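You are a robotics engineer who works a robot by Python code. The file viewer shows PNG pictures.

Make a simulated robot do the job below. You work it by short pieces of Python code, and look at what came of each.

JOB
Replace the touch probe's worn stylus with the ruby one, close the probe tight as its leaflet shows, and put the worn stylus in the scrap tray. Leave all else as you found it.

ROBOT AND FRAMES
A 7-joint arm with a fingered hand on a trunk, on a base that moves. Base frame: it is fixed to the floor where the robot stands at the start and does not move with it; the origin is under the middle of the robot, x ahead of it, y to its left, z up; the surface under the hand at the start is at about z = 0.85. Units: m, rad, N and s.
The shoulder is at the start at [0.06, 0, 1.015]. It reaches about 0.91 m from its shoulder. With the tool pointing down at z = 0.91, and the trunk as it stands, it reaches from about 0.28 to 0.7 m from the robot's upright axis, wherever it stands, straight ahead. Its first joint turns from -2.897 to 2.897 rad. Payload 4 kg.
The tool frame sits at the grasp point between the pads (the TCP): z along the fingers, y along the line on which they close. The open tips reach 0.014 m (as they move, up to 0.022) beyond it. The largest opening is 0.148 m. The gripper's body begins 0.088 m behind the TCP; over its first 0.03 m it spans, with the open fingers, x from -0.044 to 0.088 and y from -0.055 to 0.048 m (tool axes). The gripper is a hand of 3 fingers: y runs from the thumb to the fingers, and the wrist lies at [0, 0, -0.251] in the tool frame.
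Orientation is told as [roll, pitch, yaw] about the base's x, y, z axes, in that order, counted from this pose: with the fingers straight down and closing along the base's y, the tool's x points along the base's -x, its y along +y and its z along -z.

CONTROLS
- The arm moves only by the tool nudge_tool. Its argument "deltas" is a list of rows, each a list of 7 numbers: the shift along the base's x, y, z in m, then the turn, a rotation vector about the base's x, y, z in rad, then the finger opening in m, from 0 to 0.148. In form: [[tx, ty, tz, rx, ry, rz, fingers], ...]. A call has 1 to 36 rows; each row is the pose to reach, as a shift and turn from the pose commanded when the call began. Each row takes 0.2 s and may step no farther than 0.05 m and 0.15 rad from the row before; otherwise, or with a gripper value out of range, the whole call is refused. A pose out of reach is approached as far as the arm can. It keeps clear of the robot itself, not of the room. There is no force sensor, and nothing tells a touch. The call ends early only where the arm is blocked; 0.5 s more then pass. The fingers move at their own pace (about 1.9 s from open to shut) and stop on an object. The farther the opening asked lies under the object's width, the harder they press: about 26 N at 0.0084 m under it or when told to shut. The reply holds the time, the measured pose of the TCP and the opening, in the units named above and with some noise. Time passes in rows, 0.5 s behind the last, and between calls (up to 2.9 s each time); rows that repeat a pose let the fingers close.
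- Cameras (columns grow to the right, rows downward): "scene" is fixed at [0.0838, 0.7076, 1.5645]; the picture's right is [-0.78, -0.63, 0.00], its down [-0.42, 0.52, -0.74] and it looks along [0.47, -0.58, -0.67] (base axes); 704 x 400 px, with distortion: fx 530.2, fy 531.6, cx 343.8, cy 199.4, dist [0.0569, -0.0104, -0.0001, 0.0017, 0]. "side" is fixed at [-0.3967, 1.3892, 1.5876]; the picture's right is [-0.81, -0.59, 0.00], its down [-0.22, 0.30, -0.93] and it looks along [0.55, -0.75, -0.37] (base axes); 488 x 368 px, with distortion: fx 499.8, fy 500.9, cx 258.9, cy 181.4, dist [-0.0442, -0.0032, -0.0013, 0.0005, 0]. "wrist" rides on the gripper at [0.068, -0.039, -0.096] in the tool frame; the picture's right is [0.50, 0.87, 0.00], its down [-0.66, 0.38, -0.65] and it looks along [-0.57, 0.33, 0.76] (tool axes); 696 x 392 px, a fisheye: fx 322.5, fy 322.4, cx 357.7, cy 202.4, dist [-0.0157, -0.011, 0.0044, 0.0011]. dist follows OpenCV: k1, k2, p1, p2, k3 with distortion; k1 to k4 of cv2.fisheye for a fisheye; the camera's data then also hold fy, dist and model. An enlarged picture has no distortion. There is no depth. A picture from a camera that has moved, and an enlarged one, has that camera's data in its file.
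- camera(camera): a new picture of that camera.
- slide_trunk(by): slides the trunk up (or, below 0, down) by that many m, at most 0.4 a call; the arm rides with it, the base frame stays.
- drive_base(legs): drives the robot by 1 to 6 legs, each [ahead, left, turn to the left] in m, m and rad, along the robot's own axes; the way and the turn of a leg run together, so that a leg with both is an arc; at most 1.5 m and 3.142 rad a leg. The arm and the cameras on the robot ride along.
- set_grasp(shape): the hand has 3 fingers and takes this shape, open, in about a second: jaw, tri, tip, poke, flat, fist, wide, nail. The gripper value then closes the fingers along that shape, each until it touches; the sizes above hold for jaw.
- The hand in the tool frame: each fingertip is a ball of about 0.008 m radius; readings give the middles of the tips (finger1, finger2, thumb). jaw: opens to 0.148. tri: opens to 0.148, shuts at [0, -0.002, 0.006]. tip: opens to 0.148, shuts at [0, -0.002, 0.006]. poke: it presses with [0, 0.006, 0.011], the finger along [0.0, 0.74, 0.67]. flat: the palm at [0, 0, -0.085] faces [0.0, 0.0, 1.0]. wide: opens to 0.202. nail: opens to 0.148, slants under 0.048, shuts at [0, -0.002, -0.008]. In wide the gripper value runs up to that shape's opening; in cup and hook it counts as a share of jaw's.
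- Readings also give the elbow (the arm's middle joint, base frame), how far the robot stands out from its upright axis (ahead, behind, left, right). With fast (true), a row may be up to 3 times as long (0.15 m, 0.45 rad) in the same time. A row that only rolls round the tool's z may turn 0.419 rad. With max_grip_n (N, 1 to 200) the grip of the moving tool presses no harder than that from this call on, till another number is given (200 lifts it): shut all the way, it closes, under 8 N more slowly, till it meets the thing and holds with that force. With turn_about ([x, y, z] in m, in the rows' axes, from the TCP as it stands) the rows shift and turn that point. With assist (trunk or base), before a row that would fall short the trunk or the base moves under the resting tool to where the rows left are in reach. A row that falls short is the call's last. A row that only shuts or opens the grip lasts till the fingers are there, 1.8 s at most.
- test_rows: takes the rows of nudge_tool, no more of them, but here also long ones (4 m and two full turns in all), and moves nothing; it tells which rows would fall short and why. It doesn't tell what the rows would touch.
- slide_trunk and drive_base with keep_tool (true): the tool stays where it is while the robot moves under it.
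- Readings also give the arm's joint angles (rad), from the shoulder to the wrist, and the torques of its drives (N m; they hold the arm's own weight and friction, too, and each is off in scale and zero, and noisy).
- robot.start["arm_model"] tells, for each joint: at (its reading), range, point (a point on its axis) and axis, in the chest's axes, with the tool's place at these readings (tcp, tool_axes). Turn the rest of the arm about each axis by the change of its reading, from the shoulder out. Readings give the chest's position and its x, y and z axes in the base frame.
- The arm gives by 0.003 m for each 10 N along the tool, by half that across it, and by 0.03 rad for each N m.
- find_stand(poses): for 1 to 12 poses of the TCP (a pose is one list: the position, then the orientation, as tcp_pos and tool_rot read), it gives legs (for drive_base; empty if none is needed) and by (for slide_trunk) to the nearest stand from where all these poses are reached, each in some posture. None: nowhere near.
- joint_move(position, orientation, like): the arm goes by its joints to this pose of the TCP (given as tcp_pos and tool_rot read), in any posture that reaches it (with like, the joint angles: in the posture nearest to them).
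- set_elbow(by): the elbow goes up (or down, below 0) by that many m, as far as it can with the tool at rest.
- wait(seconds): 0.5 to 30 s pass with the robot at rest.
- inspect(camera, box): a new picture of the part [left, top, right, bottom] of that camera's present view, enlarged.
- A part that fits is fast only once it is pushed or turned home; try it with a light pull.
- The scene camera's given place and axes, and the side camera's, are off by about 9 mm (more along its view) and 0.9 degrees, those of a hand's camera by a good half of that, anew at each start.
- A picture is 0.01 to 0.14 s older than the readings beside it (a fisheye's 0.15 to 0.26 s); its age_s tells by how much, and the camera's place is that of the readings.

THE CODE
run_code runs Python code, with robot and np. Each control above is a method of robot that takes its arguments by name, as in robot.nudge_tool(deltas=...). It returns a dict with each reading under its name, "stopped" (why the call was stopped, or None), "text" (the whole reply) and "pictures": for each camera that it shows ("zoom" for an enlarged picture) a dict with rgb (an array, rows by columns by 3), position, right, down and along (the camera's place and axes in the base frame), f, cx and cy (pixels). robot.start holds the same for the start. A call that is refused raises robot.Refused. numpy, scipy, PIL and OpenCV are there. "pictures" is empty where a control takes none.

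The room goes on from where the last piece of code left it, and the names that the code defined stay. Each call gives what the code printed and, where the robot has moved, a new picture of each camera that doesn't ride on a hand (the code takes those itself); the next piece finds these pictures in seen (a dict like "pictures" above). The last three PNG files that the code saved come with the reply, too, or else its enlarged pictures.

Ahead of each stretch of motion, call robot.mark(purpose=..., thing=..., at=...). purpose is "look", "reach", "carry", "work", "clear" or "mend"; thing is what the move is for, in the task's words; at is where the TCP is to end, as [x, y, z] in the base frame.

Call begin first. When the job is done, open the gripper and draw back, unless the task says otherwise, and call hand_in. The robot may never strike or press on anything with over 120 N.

Request:
begin()

```text
The code runs in /workdir/runs/start0.
clock: 0.0
tcp_pos: [0.3456, -0.1852, 1.0914]
tool_rot: [0.001, 0.0, 0.0]
opening: 0.1479
shape: jaw
fingertips: [[0.0723, 0.0408, 0.0055], [-0.0712, 0.0413, 0.0057], [0.0003, -0.0813, 0.0068]]
joint angles: [-0.051, -0.08, -0.583, 1.782, -0.044, 1.426, -2.096]
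joint torques: [0.0, -7.51, 0.24, -6.34, -0.02, -0.06, -0.01]
elbow: [0.0642, -0.02, 1.3533]
trunk travel left (down, up): [-0.45, 0.14]
robot x, y, heading: [0.0027, 0.0014, -0.0]
stands out: [0.428, 0.285, 0.336, 0.275]
chest position: [0.0007, 0.0005, 1.0139]
chest axes: [[1.0, 0.0, 0.0], [0.0, 1.0, 0.0], [0.0, 0.0, 1.0]]
at 0 s; pictures: scene, side
```

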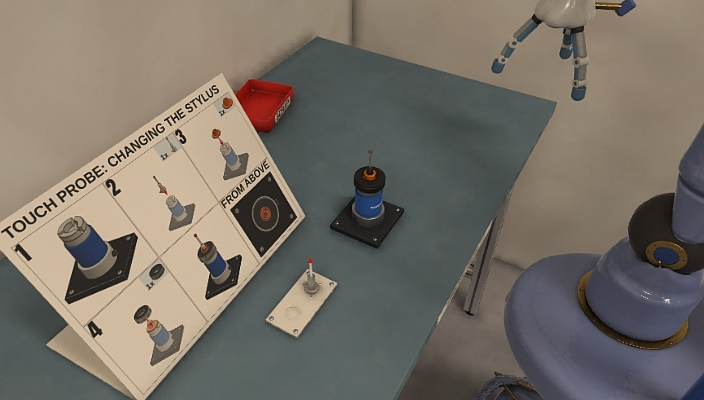

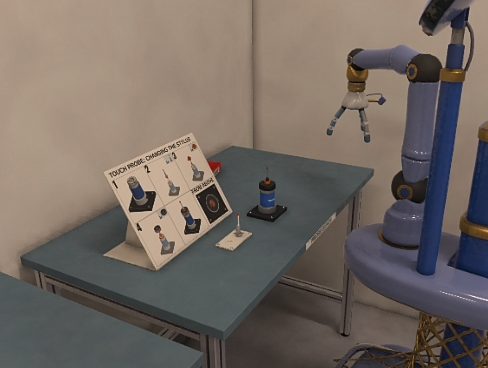

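```python
from PIL import Image
import cv2, json
def save(p,name,scale=1):
    im=Image.fromarray(np.array(p['rgb']).astype(np.uint8))
    if scale!=1: im=im.resize((int(im.width*scale),int(im.height*scale)),Image.LANCZOS)
    im.save(name)
print(robot.start.keys())
print({k:v for k,v in robot.start.items() if k not in ('pictures','text')})
r=robot.inspect(camera='scene',box=[0,60,320,400]); p=r['pictures']['zoom']; print(p['rgb'].shape,{k:v for k,v in p.items() if k!='rgb'}); save(p,'a.png')
r=robot.inspect(camera='scene',box=[315,140,425,255]); p=r['pictures']['zoom']; save(p,'b.png')
r=robot.inspect(camera='scene',box=[250,245,350,345]); p=r['pictures']['zoom']; save(p,'c.png')
```

```text
dict_keys(['stopped', 'text', 'clock', 'tcp_pos', 'tool_rot', 'opening', 'shape', 'fingertips', 'joint angles', 'joint torques', 'elbow', 'trunk travel left (down, up)', 'robot x, y, heading', 'stands out', 'chest position', 'chest axes', 'pictures', 'arm_model'])
{'stopped': None, 'clock': 0.0, 'tcp_pos': [0.3456, -0.1852, 1.0914], 'tool_rot': [0.001, 0.0, 0.0], 'opening': 0.1479, 'shape': 'jaw', 'fingertips': [[0.0723, 0.0408, 0.0055], [-0.0712, 0.0413, 0.0057], [0.0003, -0.0813, 0.0068]], 'joint angles': [-0.051, -0.08, -0.583, 1.782, -0.044, 1.426, -2.096], 'joint torques': [0.0, -7.51, 0.24, -6.34, -0.02, -0.06, -0.01], 'elbow': [0.0642, -0.02, 1.3533], 'trunk travel left (down, up)': [-0.45, 0.14], 'robot x, y, heading': [0.0027, 0.0014, -0.0], 'stands out': [0.428, 0.285, 0.336, 0.275], 'chest position': [0.0007, 0.0005, 1.0139], 'chest axes': [[1.0, 0.0, 0.0], [0.0, 1.0, 0.0], [0.0, 0.0, 1.0]], 'arm_model': {'at': [-0.05061, -0.07941, -0.58329, 1.78181, -0.04416, 1.42628, -2.09544], 'range': [[-2.86234, 2.86234], [-1.46608, 2.05949], [-2.56563, 2.56563], [0.03491, 2.56563],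 [-2.86234, 2.86234], [-2.00713, 2.00713], [-3.00197, 3.00197]], 'point': [[0.06, 0.0, -0.1617], [0.06, 0.0, 0.0002], [0.052, -0.0004, 0.1009], [0.0647, -0.0199, 0.3382], [0.157, -0.0753, 0.3593], [0.3454, -0.1843, 0.3276], [0.3454, -0.1843, 0.2576]], 'axis': [[0.0, 0.0, -1.0], [-0.0507, 0.9987, 0.0], [-0.0793, -0.0041, 0.9968], [0.506, 0.8614, 0.0438], [0.8564, -0.4958, -0.1441], [0.501, 0.8654, 0.0002], [0.0, 0.0002, -1.0]], 'slides': [False, False, False, False, False, False, False], 'tcp': [0.3454, -0.1842, 0.077], 'tool_axes': [[-1.0, 0.0001, 0.0], [0.0001, 1.0, 0.0002], [0.0, 0.0002, -1.0]]}}
(397, 704, 3) {'position': array([0.0838, 0.7076, 1.5645]), 'right': array([-0.7782, -0.628 ,  0.    ]), 'down': array([-0.422 ,  0.5229, -0.7406]), 'along': array([ 0.4652, -0.5764, -0.6719]), 'f': 624.2, 'cx': 419.1, 'cy': 162.9, 'age_s': 0.109}
at 0 s; pictures: a.png, b.png, c.png
```

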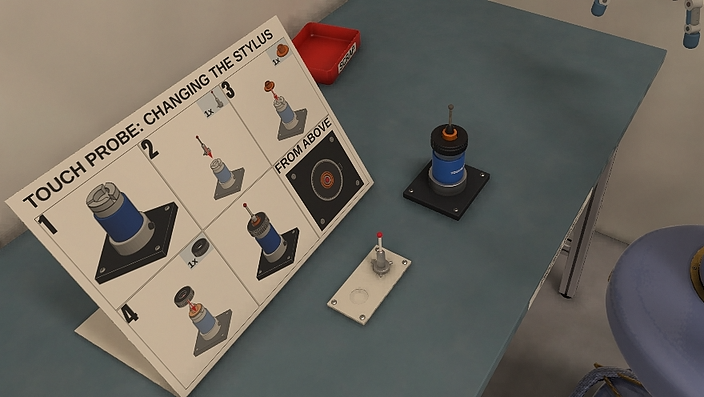

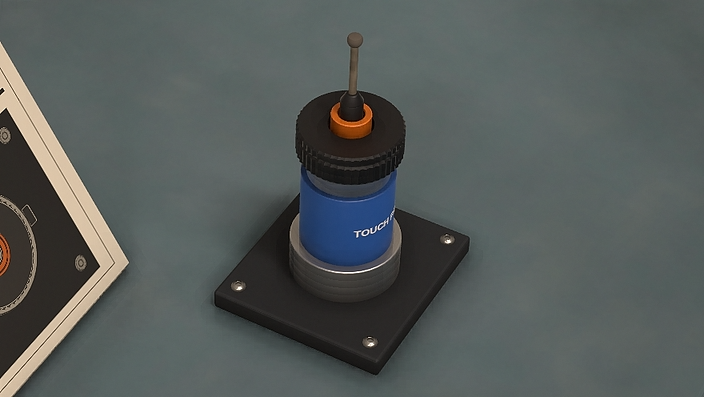

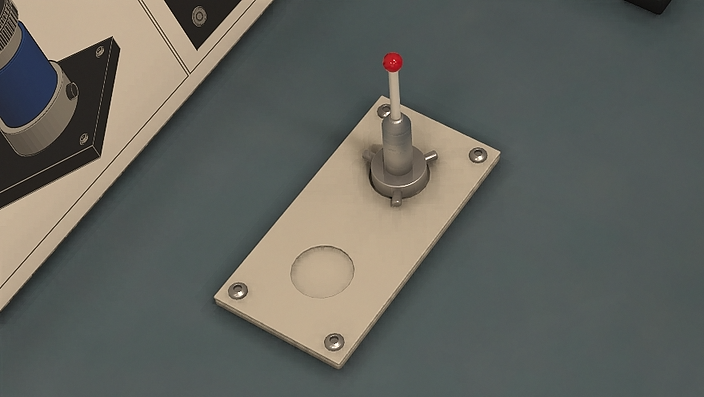

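```python
def zoom(cam,box,name=None,scale=1):
    r=robot.inspect(camera=cam,box=box); p=r['pictures']['zoom']
    if name: save(p,name,scale)
    return p
zoom('scene',[20,200,150,310],'a.png',1.5)
zoom('scene',[110,130,230,240],'b.png',1.5)
zoom('scene',[170,85,280,190],'c.png',1.5)
```

```text
at 0 s; pictures: a.png, b.png, c.png
```

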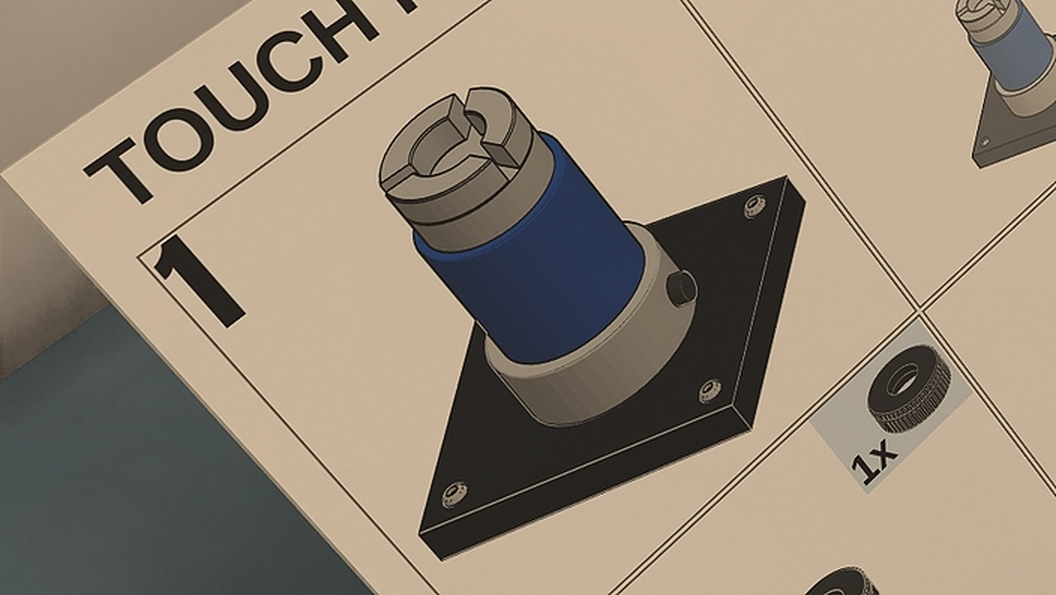

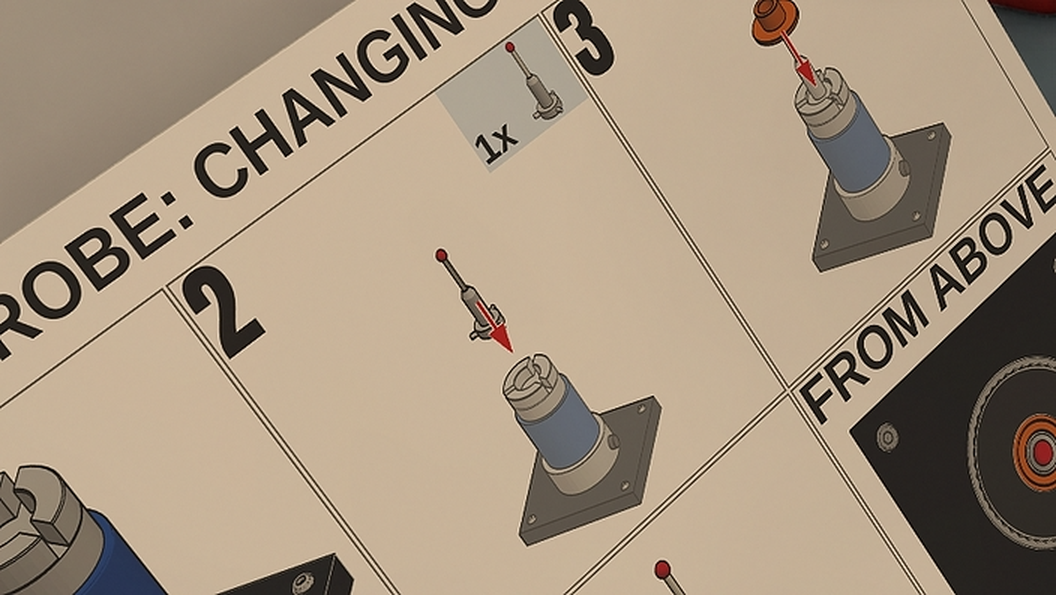

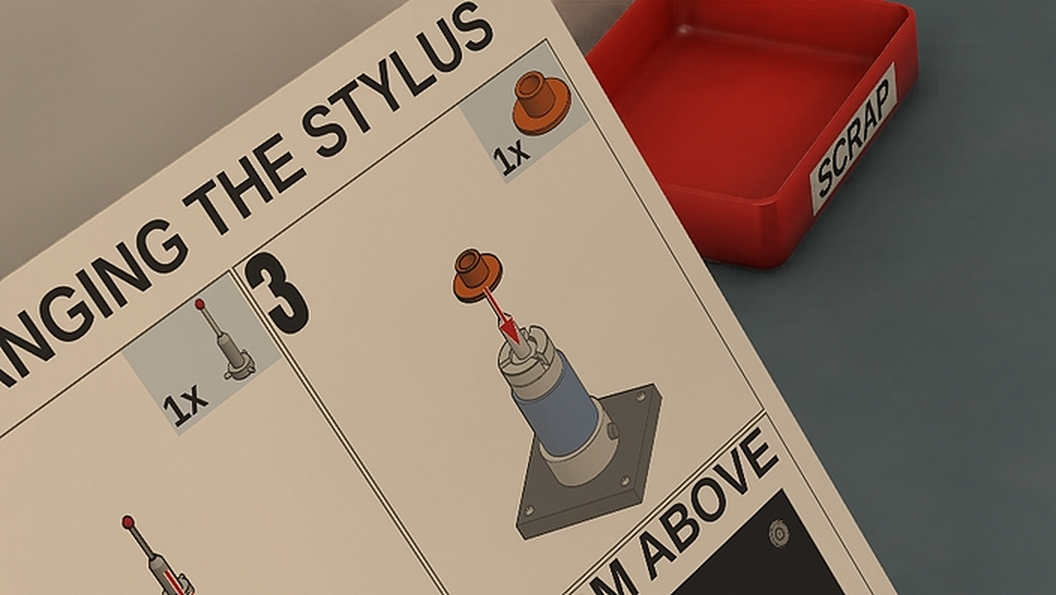

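```python
zoom('scene',[90,255,200,380],'a.png',1.5)
zoom('scene',[170,220,260,310],'b.png',1.5)
zoom('scene',[220,160,310,260],'c.png',1.5)
```

```text
at 0 s; pictures: a.png, b.png, c.png
```

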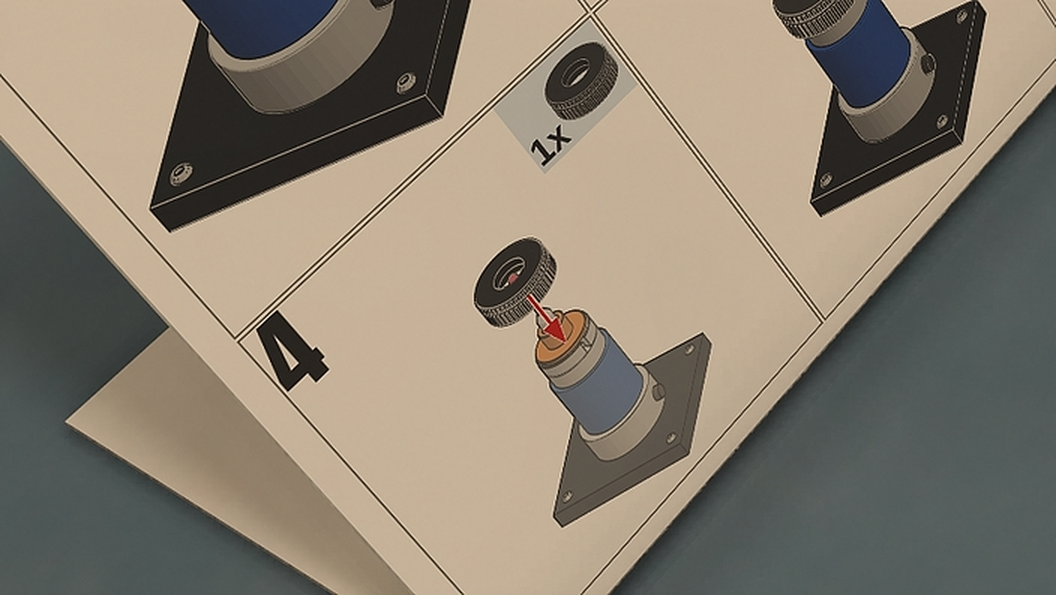

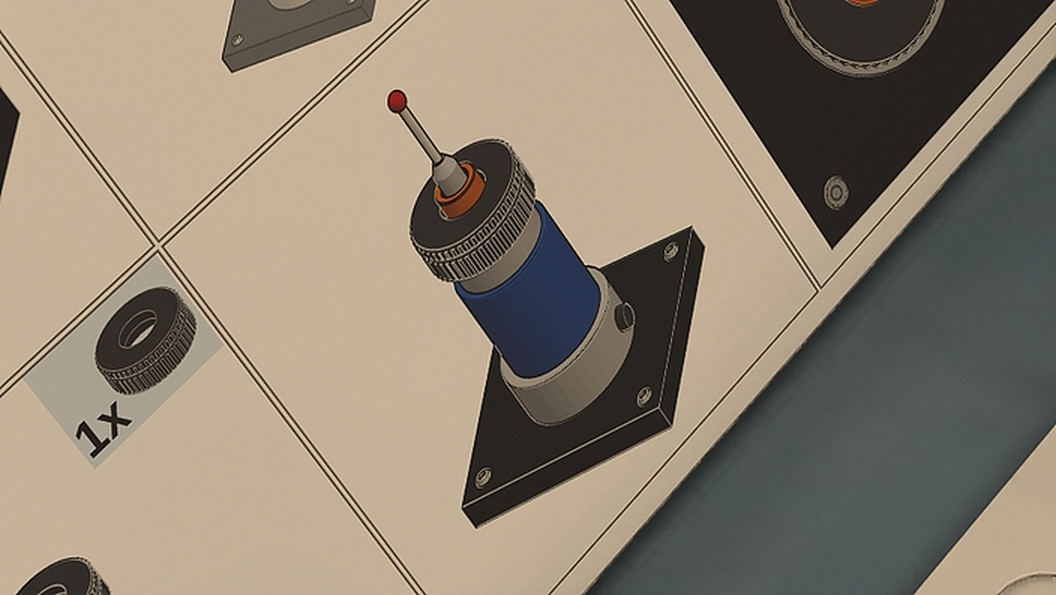

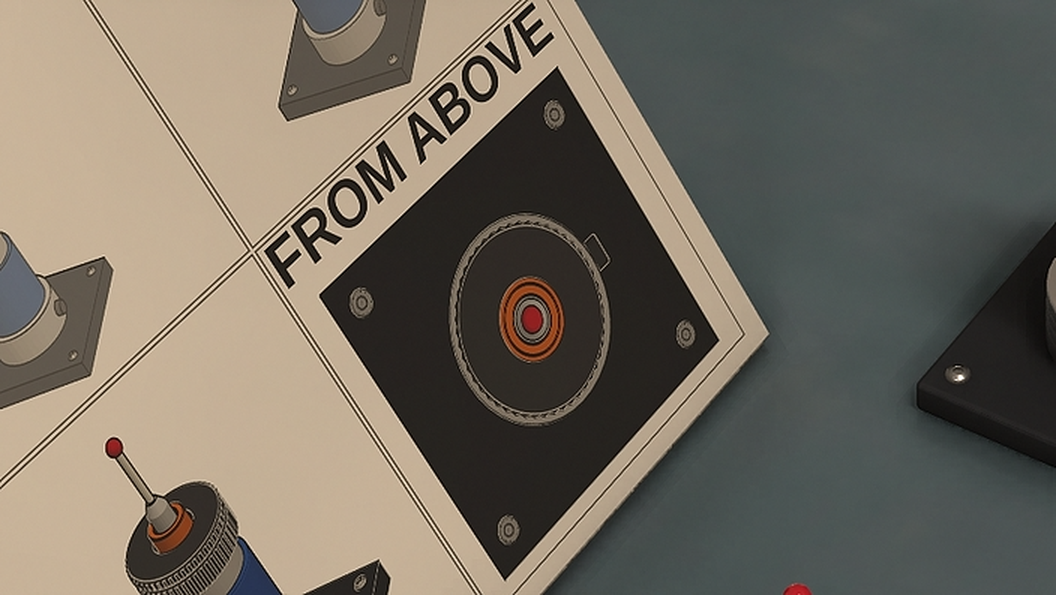

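```python
zs=zoom('side',[205,160,305,255],'a.png',2)
print({k:v for k,v in zs.items() if k!='rgb'}, zs['rgb'].shape)
r=robot.camera(camera='wrist'); w0=r['pictures']['wrist']; save(w0,'b.png',1.5)
print({k:v for k,v in w0.items() if k!='rgb'})
for c in ('scene','side'): print({k:v for k,v in robot.start['pictures'][c].items() if k!='rgb'})
save(robot.start['pictures']['side'],'c.png',2)
```

```text
{'position': array([-0.3967,  1.3892,  1.5876]), 'right': array([-0.8078, -0.5894,  0.    ]), 'down': array([-0.2163,  0.2965, -0.9302]), 'along': array([ 0.5483, -0.7515, -0.367 ]), 'f': 1960.3, 'cx': 259.5, 'cy': 83.5, 'age_s': 0.125} (372, 488, 3)
{'position': array([ 0.2777, -0.2226,  1.1871]), 'right': array([-4.993e-01,  8.664e-01,  2.000e-04]), 'down': array([0.6557, 0.3778, 0.6537]), 'along': array([ 0.5662,  0.3266, -0.7567]), 'f': 322.5, 'cx': 357.7, 'cy': 202.4, 'fy': 322.4, 'dist': array([-0.0157, -0.011 ,  0.0044,  0.0011]), 'model': 'fisheye', 'age_s': 0.236}
{'position': array([0.0838, 0.7076, 1.5645]), 'right': array([-0.7782, -0.628 ,  0.    ]), 'down': array([-0.422 ,  0.5229, -0.7406]), 'along': array([ 0.4652, -0.5764, -0.6719]), 'f': 530.2, 'cx': 343.8, 'cy': 199.4, 'fy': 531.6, 'dist': array([ 0.0569, -0.0104, -0.0001,  0.0017,  0.    ]), 'model': 'radial', 'age_s': 0.109}
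{'position': array([-0.3967,  1.3892,  1.5876]), 'right': array([-0.8078, -0.5894,  0.    ]), 'down': array([-0.2163,  0.2965, -0.9302]), 'along': array([ 0.5483, -0.7515, -0.367 ]), 'f': 499.8, 'cx': 258.9, 'cy': 181.4, 'fy': 500.9, 'dist': array([-0.0442, -0.0032, -0.0013,  0.0005,  0.    ]), 'model': 'radial', 'age_s': 0.125}
at 0 s; pictures: a.png, b.png, c.png
```

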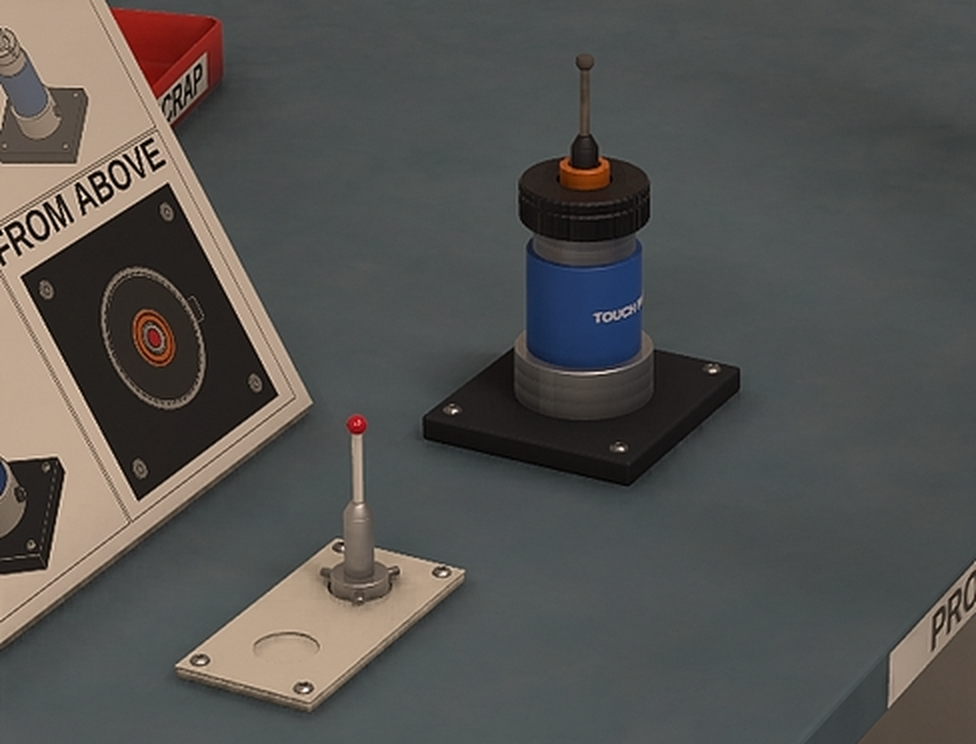

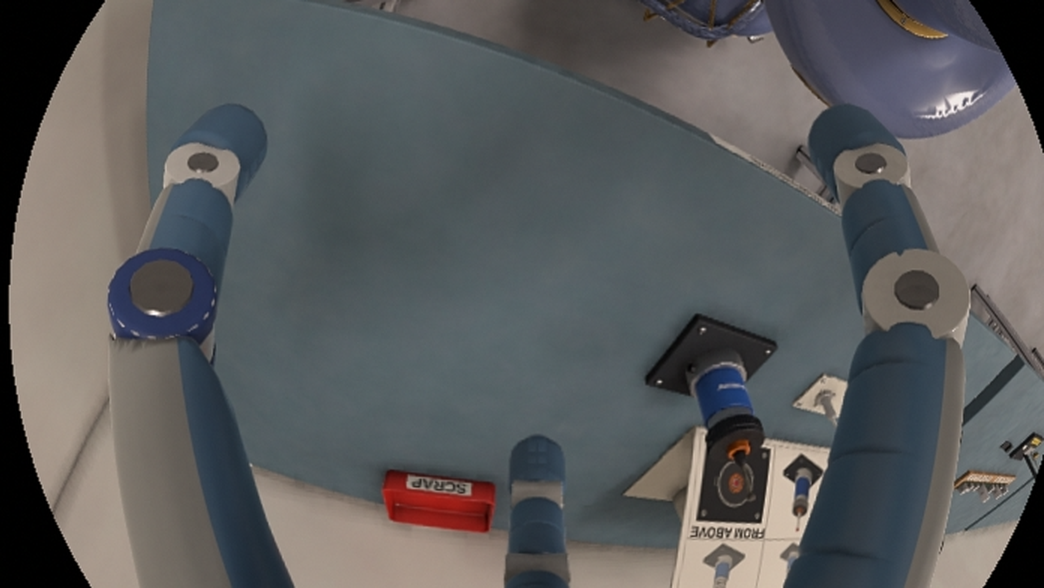

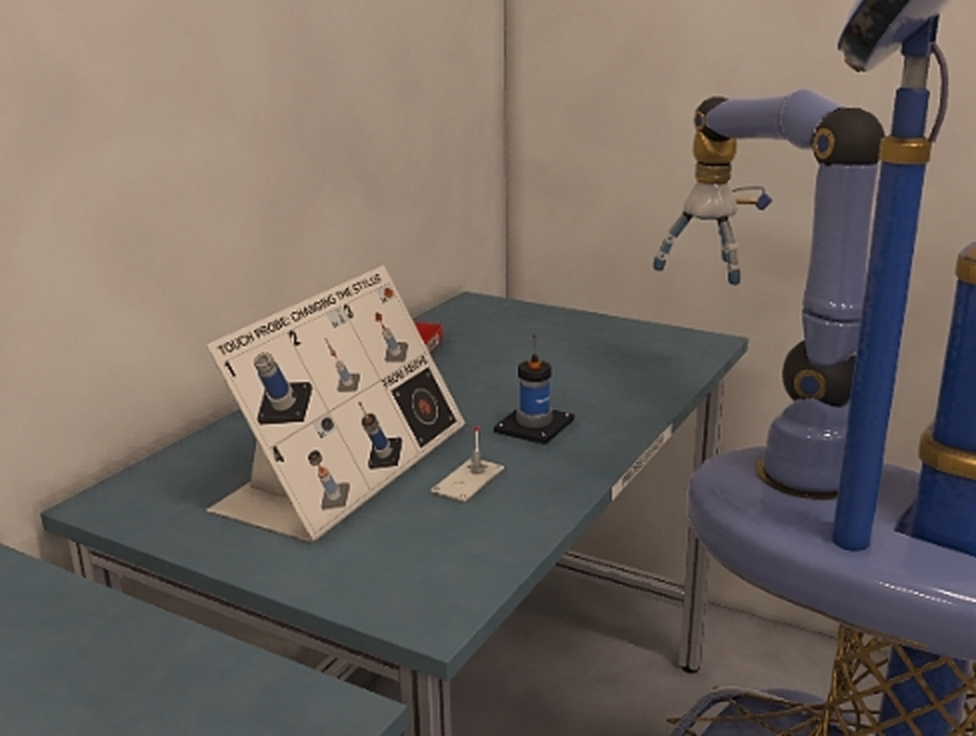

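```python
from scipy.spatial.transform import Rotation as Rot
from scipy.optimize import least_squares
def camR(p): return np.stack([p['right'],p['down'],p['along']],1)
def Kof(p): return np.array([[p['f'],0,p['cx']],[0,p.get('fy',p['f']),p['cy']],[0,0,1.]])
def ray(p,u,v):
    pt=np.array([[[u,v]]],float)
    m=p.get('model')
    if m=='fisheye': x=cv2.fisheye.undistortPoints(pt,Kof(p),np.array(p['dist'],float)).ravel()
    elif m=='radial': x=cv2.undistortPoints(pt,Kof(p),np.array(p['dist'],float)).ravel()
    else: x=np.array([(u-p['cx'])/p['f'],(v-p['cy'])/p.get('fy',p['f'])])
    d=camR(p)@np.array([x[0],x[1],1.]); return np.array(p['position'],float), d/np.linalg.norm(d)
def proj(p,X):
    X=np.atleast_2d(np.array(X,float)); c=(X-p['position'])@camR(p)
    m=p.get('model')
    if m=='fisheye':
        r=np.hypot(c[:,0],c[:,1]); th=np.arctan2(r,c[:,2]); k=p['dist']
        td=th*(1+k[0]*th**2+k[1]*th**4+k[2]*th**6+k[3]*th**8); s=td/np.maximum(r,1e-12)
        return np.stack([p['f']*c[:,0]*s+p['cx'],p['fy']*c[:,1]*s+p['cy']],1)
    if m=='radial':
        return cv2.projectPoints(c,np.zeros(3),np.zeros(3),Kof(p),np.array(p['dist'],float))[0].reshape(-1,2)
    return np.stack([p['f']*c[:,0]/c[:,2]+p['cx'],p.get('fy',p['f'])*c[:,1]/c[:,2]+p['cy']],1)
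def tri(obs):
    A=np.zeros((3,3));b=np.zeros(3);rs=[ray(*o) for o in obs]
    for o,d in rs:
        M=np.eye(3)-np.outer(d,d);A+=M;b+=M@o
    X=np.linalg.solve(A,b)
    return X,[float(np.linalg.norm(np.cross(X-o,d))) for o,d in rs]
def onz(p,u,v,z):
    o,d=ray(p,u,v); return o+d*(z-o[2])/d[2]
np.set_printoptions(precision=4,suppress=True)
zp=zoom('scene',[315,140,425,255],'a.png',2)
zp2=zoom('side',[240,160,295,225],'b.png',2)
zw=zoom('wrist',[410,195,540,325],'c.png',2)
for z in (zp,zp2,zw): print({k:v for k,v in z.items() if k!='rgb'}, z['rgb'].shape)
```

```text
{'position': array([0.0838, 0.7076, 1.5645]), 'right': array([-0.7782, -0.628 ,  0.    ]), 'down': array([-0.422 ,  0.5229, -0.7406]), 'along': array([ 0.4652, -0.5764, -0.6719]), 'f': 1834.6, 'cx': 261.6, 'cy': 204.9, 'age_s': 0.109} (397, 704, 3)
{'position': array([-0.3967,  1.3892,  1.5876]), 'right': array([-0.8078, -0.5894,  0.    ]), 'down': array([-0.2163,  0.2965, -0.9302]), 'along': array([ 0.5483, -0.7515, -0.367 ]), 'f': 2870.6, 'cx': 194.4, 'cy': 122.4, 'age_s': 0.125} (372, 488, 3)
{'position': array([ 0.2777, -0.2226,  1.1871]), 'right': array([-0.4993,  0.8664,  0.0002]), 'down': array([0.6557, 0.3778, 0.6537]), 'along': array([ 0.5662,  0.3266, -0.7567]), 'f': 1344.1, 'cx': -220.0, 'cy': 57.2, 'age_s': 0.236} (696, 696, 3)
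at 0 s; pictures: a.png, b.png, c.png
```

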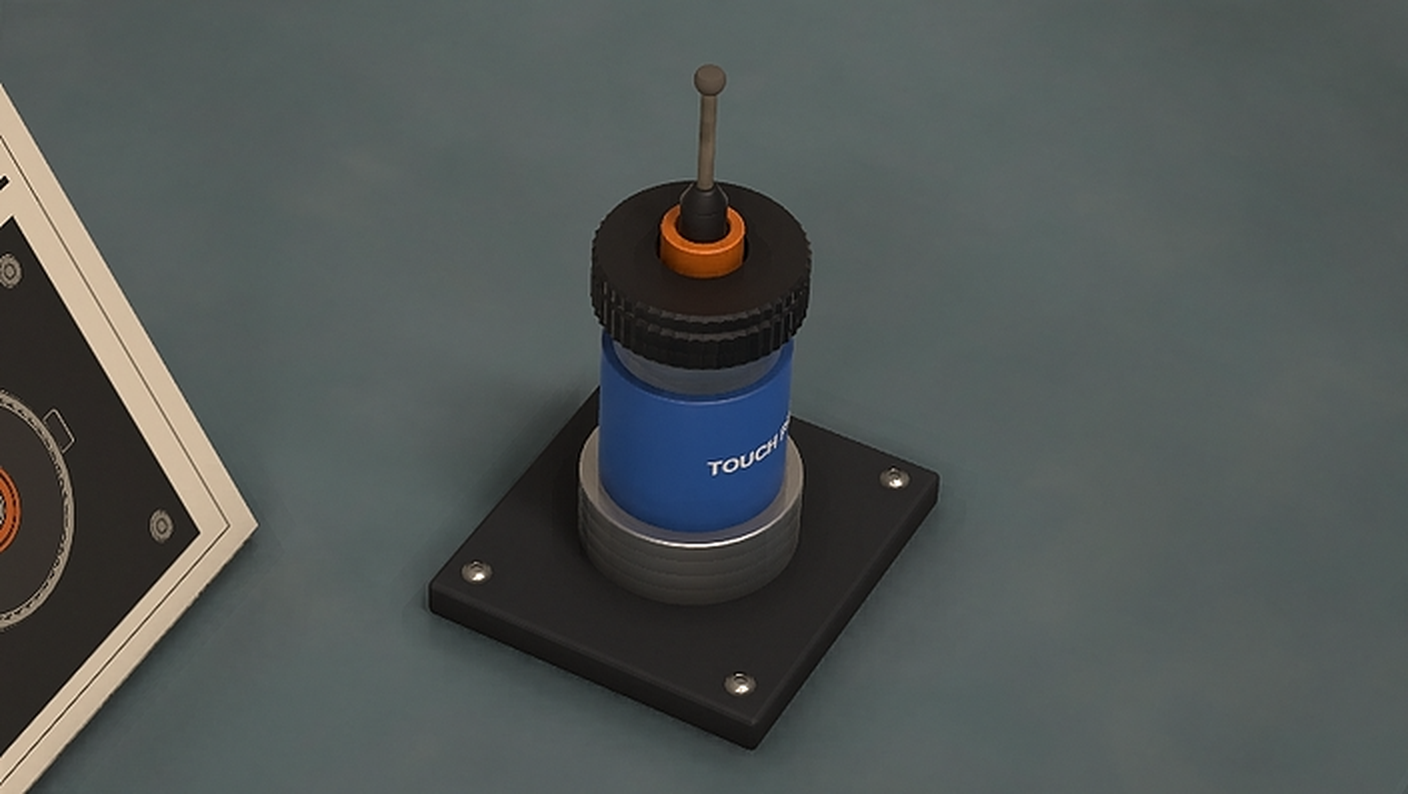

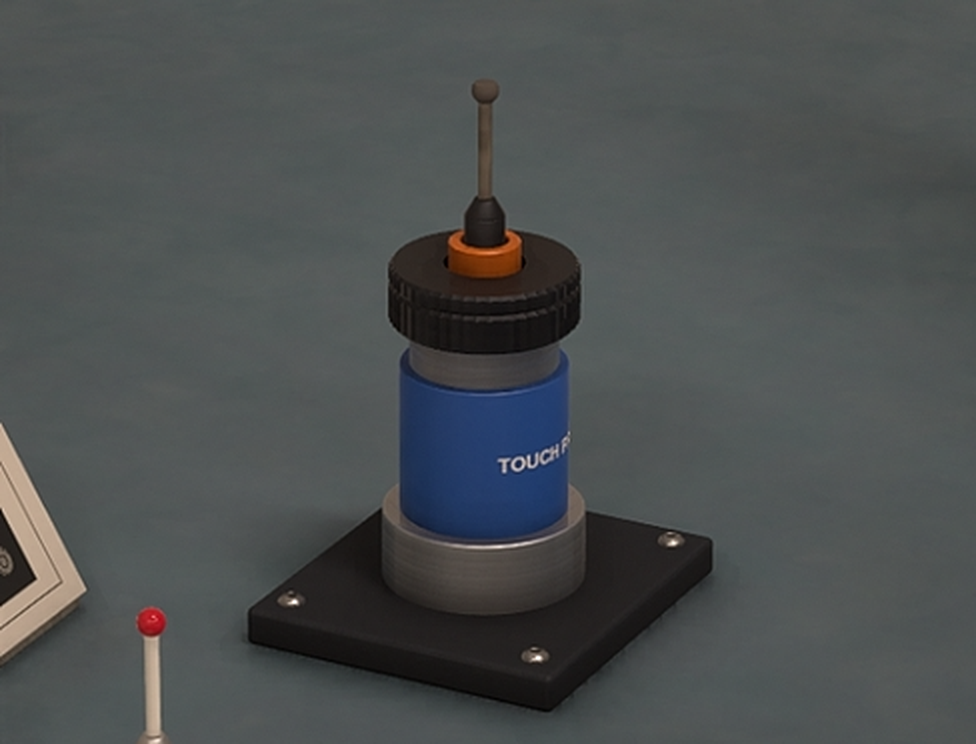

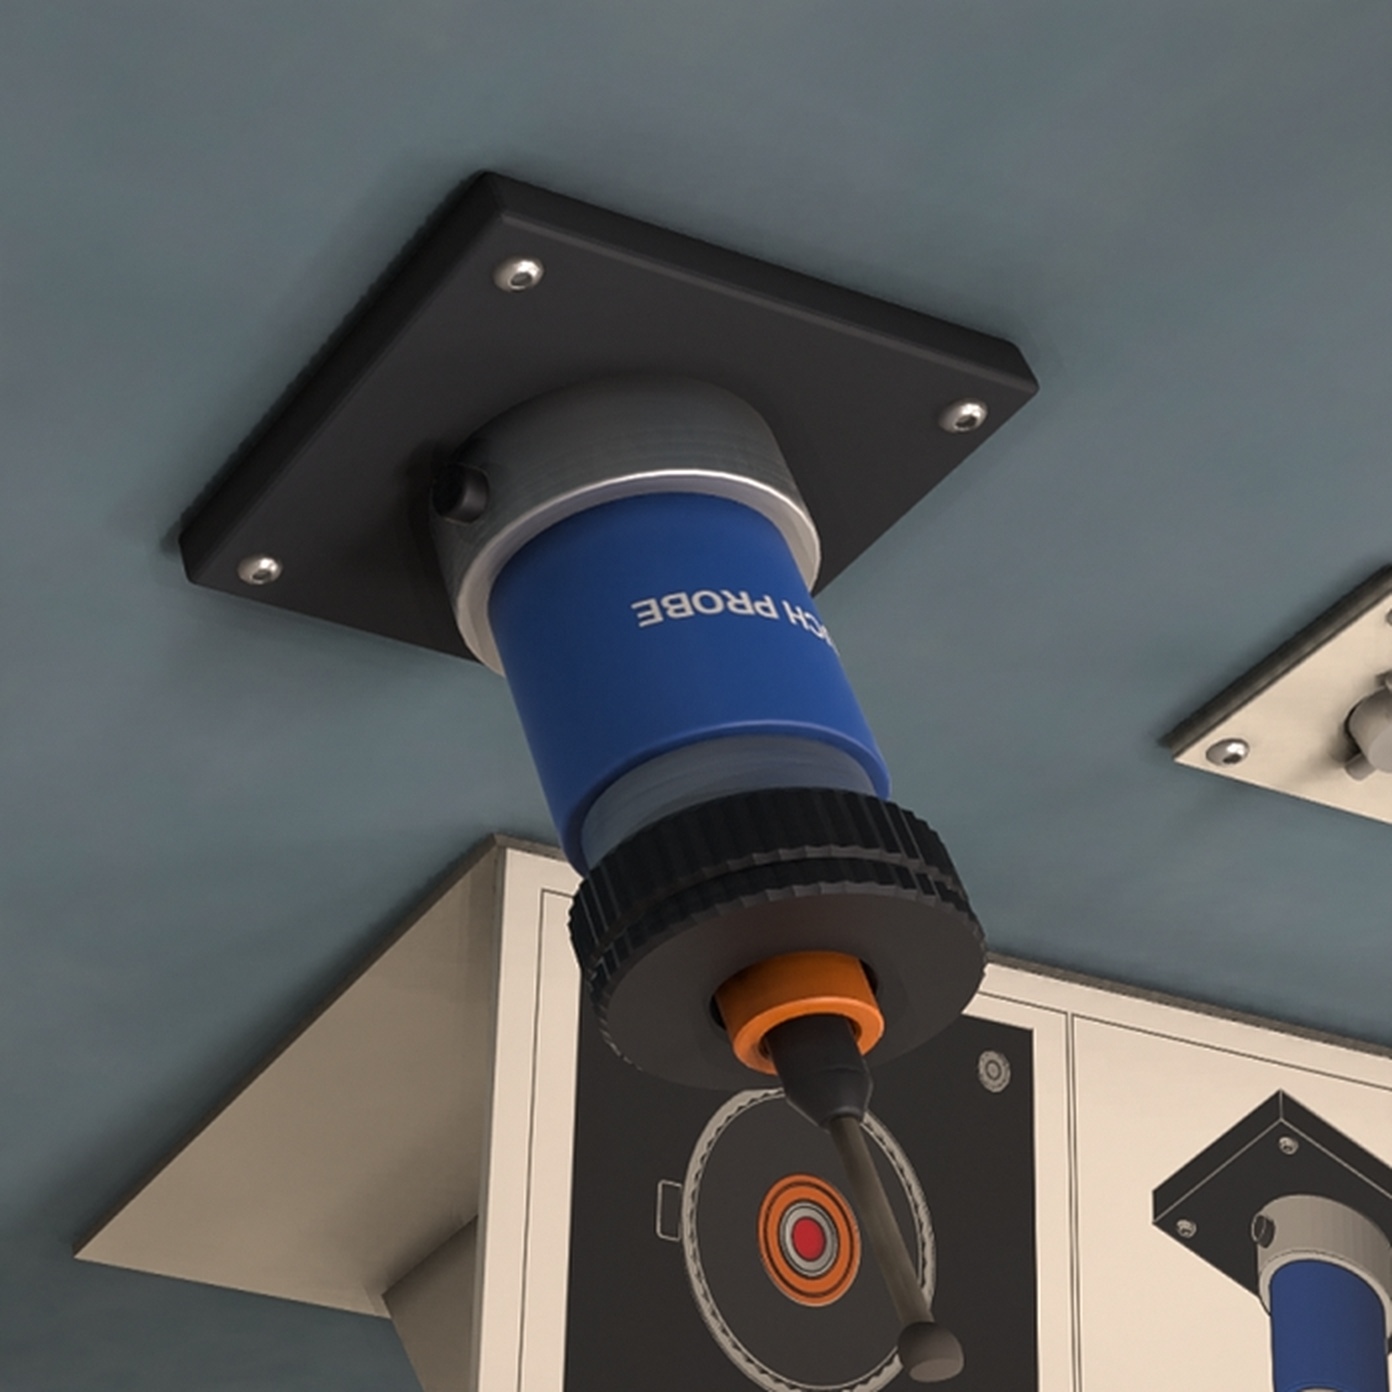

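```python
def h(U,V,s=2): return ((U+.5)/s-.5,(V+.5)/s-.5)
ball=tri([(zp,*h(710,80)),(zp2,*h(485,91)),(zw,*h(931,1351))]);print('ball',ball)
print('ball sc+w',tri([(zp,*h(710,80)),(zw,*h(931,1351))]))
print('ball sc+side',tri([(zp,*h(710,80)),(zp2,*h(485,91))]))
print('A',tri([(zp,*h(477,571)),(zp2,*h(290,599))]))
print('B',tri([(zp,*h(740,683)),(zp2,*h(535,655)),(zw,*h(963,416))]))
print('C',tri([(zp,*h(894,478)),(zp2,*h(671,540)),(zw,*h(519,274))]))
for n,q in dict(A=(477,571),B=(740,683),C=(894,478)).items(): print(n,onz(zp,*h(*q),0.862))
for n,q in dict(B=(963,416),C=(519,274),D=(259,569)).items(): print(n,onz(zw,*h(*q),0.862))
zr=zoom('scene',[255,250,345,340],'a.png',2)
zr2=zoom('side',[212,205,258,255],'b.png',2)
zt=zoom('scene',[225,70,305,140],'c.png',2)
```

```text
ball (array([0.4989, 0.1181, 1.0218]), [0.001737777567616153, 0.0019117798618335977, 0.0006197654514932461])
ball sc+w (array([0.5001, 0.1194, 1.0214]), [0.00021066255723677874, 0.00021066255723673557])
ball sc+side (array([0.4971, 0.1204, 1.0231]), [0.001740702329146073, 0.0017407023291462107])
A (array([0.5313, 0.1701, 0.8717]), [0.001909807665785308, 0.0019098076657853792])
B (array([0.4528, 0.1575, 0.8705]), [0.00203306066513029, 0.0023086766025860734, 0.00044028599872940197])
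C (array([0.4658, 0.0676, 0.8702]), [0.0024609717420974934, 0.0026482694794278242, 0.0003046044227040598])
A [0.5392 0.1635 0.862 ]
B [0.4587 0.1524 0.862 ]
C [0.472  0.0619 0.862 ]
B [0.4581 0.1679 0.862 ]
C [0.471  0.0753 0.862 ]
D [0.553  0.0871 0.862 ]
at 0 s; pictures: a.png, b.png, c.png
```

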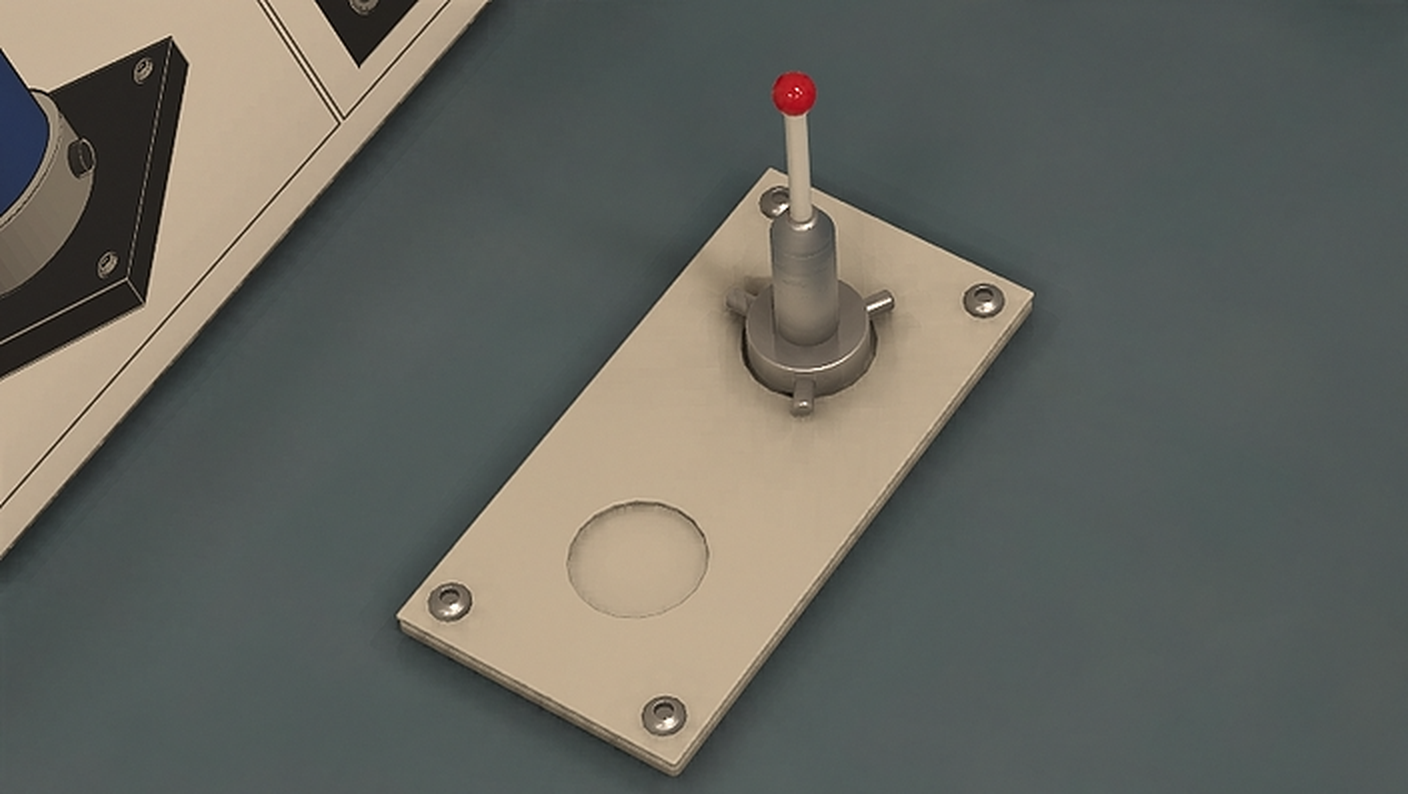

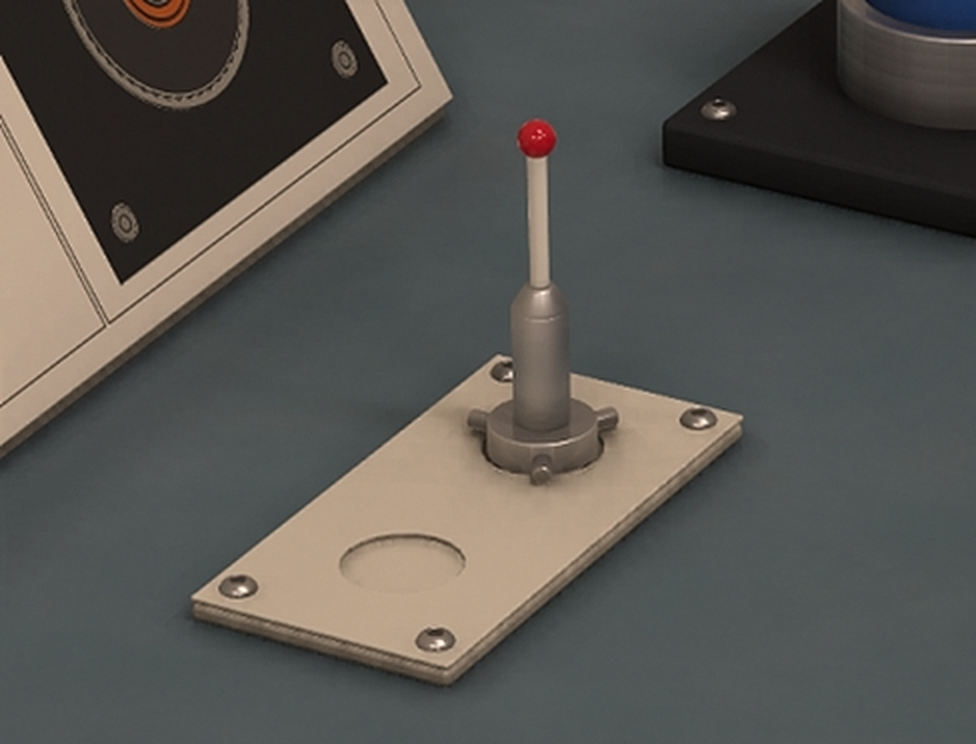

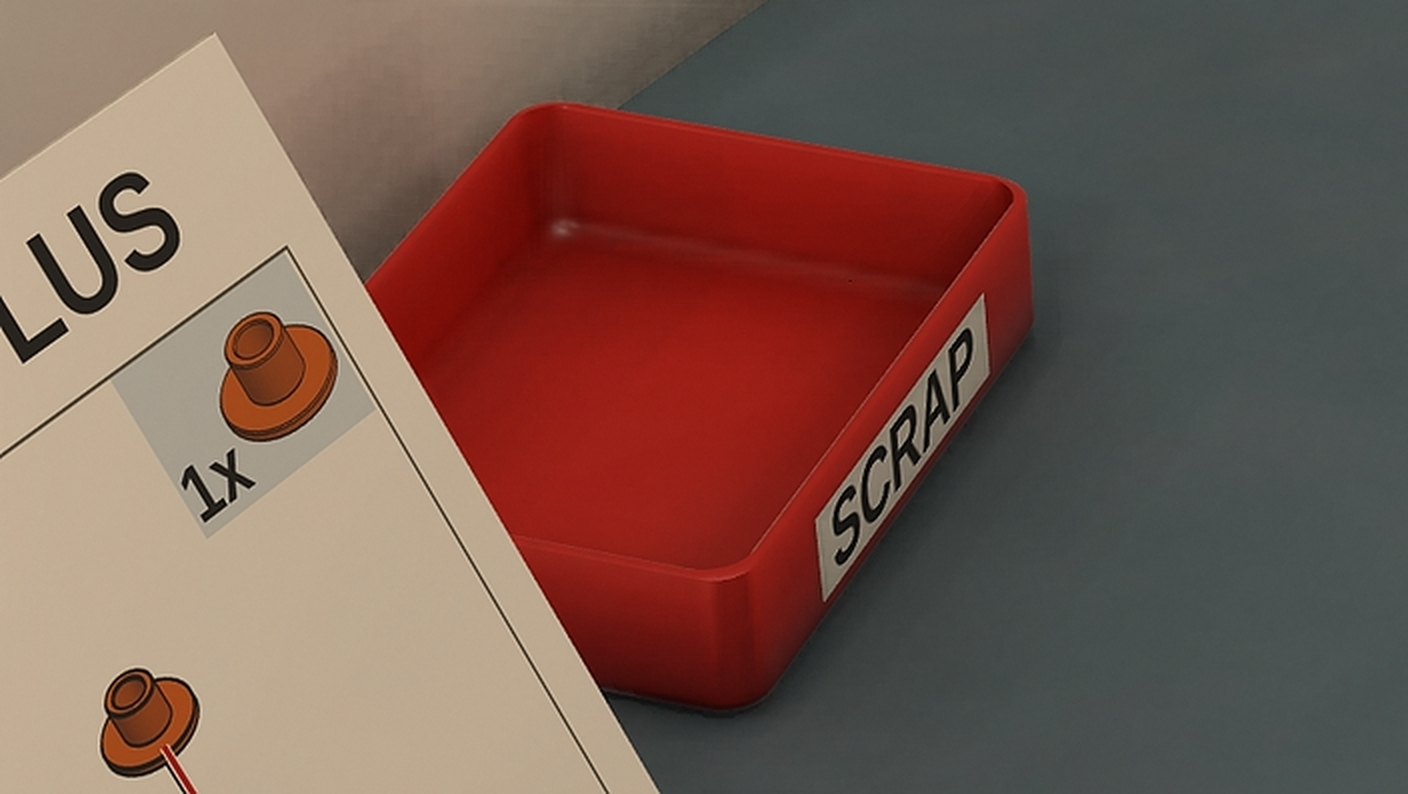

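```python
rb=tri([(zr,*h(794,93)),(zr2,*h(537,138))]);print('ruby ball',rb)
for n,a,b in [('s1',(983,299),(697,417)),('s2',(664,714),(435,638)),('s3',(450,600),(238,585)),('pinfront',(802,405),(541,473)),('pinR',(889,298),(615,416)),('pinL',(731,299),(471,418)),('rec',(638,558),(403,563))]:
    print(n,tri([(zr,*h(*a)),(zr2,*h(*b))]))
def axis_z(p,U,V,xy,s=2):
    o,d=ray(p,*h(U,V,s)); t=((np.array(xy)-o[:2])@d[:2])/(d[:2]@d[:2]); X=o+t*d; return X,t
ax=(0.4971,0.1204)
def wid(p,U1,U2,V,xy,s=2):
    a,_=axis_z(p,U1,V,xy,s);b,_=axis_z(p,U2,V,xy,s); return round(np.linalg.norm(a-b),4), round((a[2]+b[2])/2,4)
for n,q in dict(ball=(471,499,91),rod=(478,492,150),rodbase=(478,492,196),shank_top=(465,506,215),sleeve_top=(448,522,243),captop=(389,581,265),capbot=(389,581,314),hole=(443,526,263),neck=(409,560,350),bluetop=(400,569,360),collar_top=(382,586,503),collar_bot=(383,585,570)).items(): print(n,wid(zp2,*q,ax))
ax2=rb[0][:2]
for n,q in dict(ball=(517,557,138),rod=(529,549,220),rodbase=(530,550,286),shanktop=(511,569,311),hubtop=(486,598,422),hubbot=(486,598,450)).items(): print(n,wid(zr2,*q,ax2))
# tray
for q in [(735,578),(1020,185),(540,103)]: print('tray rim',onz(zt,*h(*q),0.895))
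for q in [(750,712),(1032,330)]: print('tray bot',onz(zt,*h(*q),0.858))
S=robot.start['pictures']
print('leaflet topR',tri([(S['scene'],222,73),(S['side'],192,132.5),]))
print('leaflet botR',tri([(S['scene'],305.5,215),(S['side'],232.5,211),]))
print('leaflet botL',onz(S['side'],156,270.5,0.858))
print('table corners',[onz(S['scene'],*q,0.858) for q in [(318,37),(556,101),(402,399)]])
print('tray w',[onz(w0,u/1.5,v/1.5,0.858) for u,v in [(390,471),(493,483)]],[onz(w0,u/1.5,v/1.5,0.893) for u,v in [(383,487),(495,502),(390,520),(490,531)]])
```

```text
ruby ball (array([0.4704, 0.3104, 0.9347]), [0.0015066521755180333, 0.0015066521755181148])
s1 (array([0.4518, 0.2819, 0.8643]), [0.001752621495165429, 0.001752621495165417])
s2 (array([0.4368, 0.3869, 0.8639]), [0.00137762557469429, 0.0013776255746941917])
s3 (array([0.4824, 0.3934, 0.8641]), [0.001401909025090912, 0.001401909025090966])
pinfront (array([0.4612, 0.3227, 0.8657]), [0.0016913971233767967, 0.0016913971233765929])
pinR (array([0.4649, 0.2934, 0.8655]), [0.001974979148886437, 0.0019749791488863164])
pinL (array([0.4876, 0.3129, 0.8662]), [0.0017178018604505402, 0.0017178018604506742])
rec (array([0.4631, 0.3651, 0.8628]), [0.001592792116698088, 0.0015927921166982882])
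ball (np.float64(0.008), np.float64(1.0231))
rod (np.float64(0.004), np.float64(1.005))
rodbase (np.float64(0.0041), np.float64(0.9908))
shank_top (np.float64(0.0119), np.float64(0.9849))
sleeve_top (np.float64(0.0215), np.float64(0.9762))
captop (np.float64(0.0558), np.float64(0.9695))
capbot (np.float64(0.056), np.float64(0.9541))
hole (np.float64(0.0241), np.float64(0.9699))
neck (np.float64(0.0442), np.float64(0.9426))
bluetop (np.float64(0.0495), np.float64(0.9395))
collar_top (np.float64(0.0603), np.float64(0.8937))
collar_bot (np.float64(0.06), np.float64(0.872))
ball (np.float64(0.0082), np.float64(0.9344))
rod (np.float64(0.0041), np.float64(0.9158))
rodbase (np.float64(0.0041), np.float64(0.9007))
shanktop (np.float64(0.012), np.float64(0.8949))
hubtop (np.float64(0.0233), np.float64(0.8693))
hubbot (np.float64(0.0233), np.float64(0.8627))
tray rim [0.8435 0.0377 0.895 ]
tray rim [ 0.9024 -0.1075  0.895 ]
tray rim [ 1.0081 -0.067   0.895 ]
tray bot [0.849  0.0329 0.858 ]
tray bot [ 0.9034 -0.1089  0.858 ]
leaflet topR (array([0.7368, 0.2173, 1.1267]), [0.0011908773594284975, 0.00119087735942838])
leaflet botR (array([0.5949, 0.187 , 0.8654]), [0.002030615144898852, 0.002030615144898577])
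leaflet botL [0.5292 0.6002 0.858 ]
table corners [array([ 1.0819, -0.4068,  0.858 ]), array([ 0.3931, -0.5044,  0.858 ]), array([0.2505, 0.3722, 0.858 ])]
tray w [array([ 0.9047, -0.1042,  0.858 ]), array([0.8493, 0.035 , 0.858 ])] [array([ 0.8917, -0.1121,  0.893 ]), array([0.8394, 0.0352, 0.893 ]), array([ 1.0052, -0.0706,  0.893 ]), array([0.9435, 0.0768, 0.893 ])]
at 0 s; pictures: none, as the robot has not moved
```

```python
r=robot.camera(camera='wrist'); print(r.keys()); print(r['text'])
for i in range(3):
    r=robot.camera(camera='wrist'); p=r['pictures']['wrist']; print(repr(p['position']),p['along'],r.get('tcp_pos'),r.get('clock'))
P0=np.array([0.3457,-0.1840,1.0911])
rows=[]
for s in np.linspace(0,1,9)[1:]:
    d=(np.array([0.499,0.119,1.05])-P0)*s
    rows.append([*d,0,0,-4.1*s,0.09])
t=robot.test_rows(deltas=rows); print(t['text'])
for pitch in (0.7,0.85,1.0):
    d=np.array([0.905,-0.02,0.92])-P0
    rows=[[*(d*s),0,-pitch*s,0,0.05] for s in (0.25,.5,.75,1)]
    t=robot.test_rows(deltas=rows); print(pitch,t['text'])
```

```text
dict_keys(['stopped', 'text', 'taken', 'pictures'])
taken
array([ 0.2777, -0.2226,  1.1871]) [ 0.5662  0.3266 -0.7567] None None
array([ 0.2777, -0.2226,  1.1871]) [ 0.5662  0.3266 -0.7567] None None
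array([ 0.2777, -0.2226,  1.1871]) [ 0.5662  0.3266 -0.7567] None None
every row is in reach
fingertips at the last pose, as now bent (base frame): [[0.506, 0.037, 1.045], [0.424, 0.153, 1.045], [0.566, 0.166, 1.045]]
0.7 would fall short: row 4 (row 4: the arm is stretched; short by 0.045 m and 0.052 rad; no clear posture reaches the last pose from here; it does with the base 0.1 m ahead and 0.0 to the left; it does with the tool turned by [0.0, -0.524, 0.0] rad about the base axes; with assist the robot looks for a place from which the rows are in reach)
fingertips at the last pose, as now bent (base frame): [[0.854, 0.021, 0.87], [0.963, 0.021, 0.962], [0.909, -0.102, 0.916]]
0.85 every row is in reach
fingertips at the last pose, as now bent (base frame): [[0.862, 0.021, 0.863], [0.956, 0.021, 0.97], [0.909, -0.102, 0.917]]
1.0 every row is in reach
fingertips at the last pose, as now bent (base frame): [[0.871, 0.021, 0.858], [0.948, 0.021, 0.977], [0.91, -0.102, 0.917]]
at 0 s; pictures: scene, side
```

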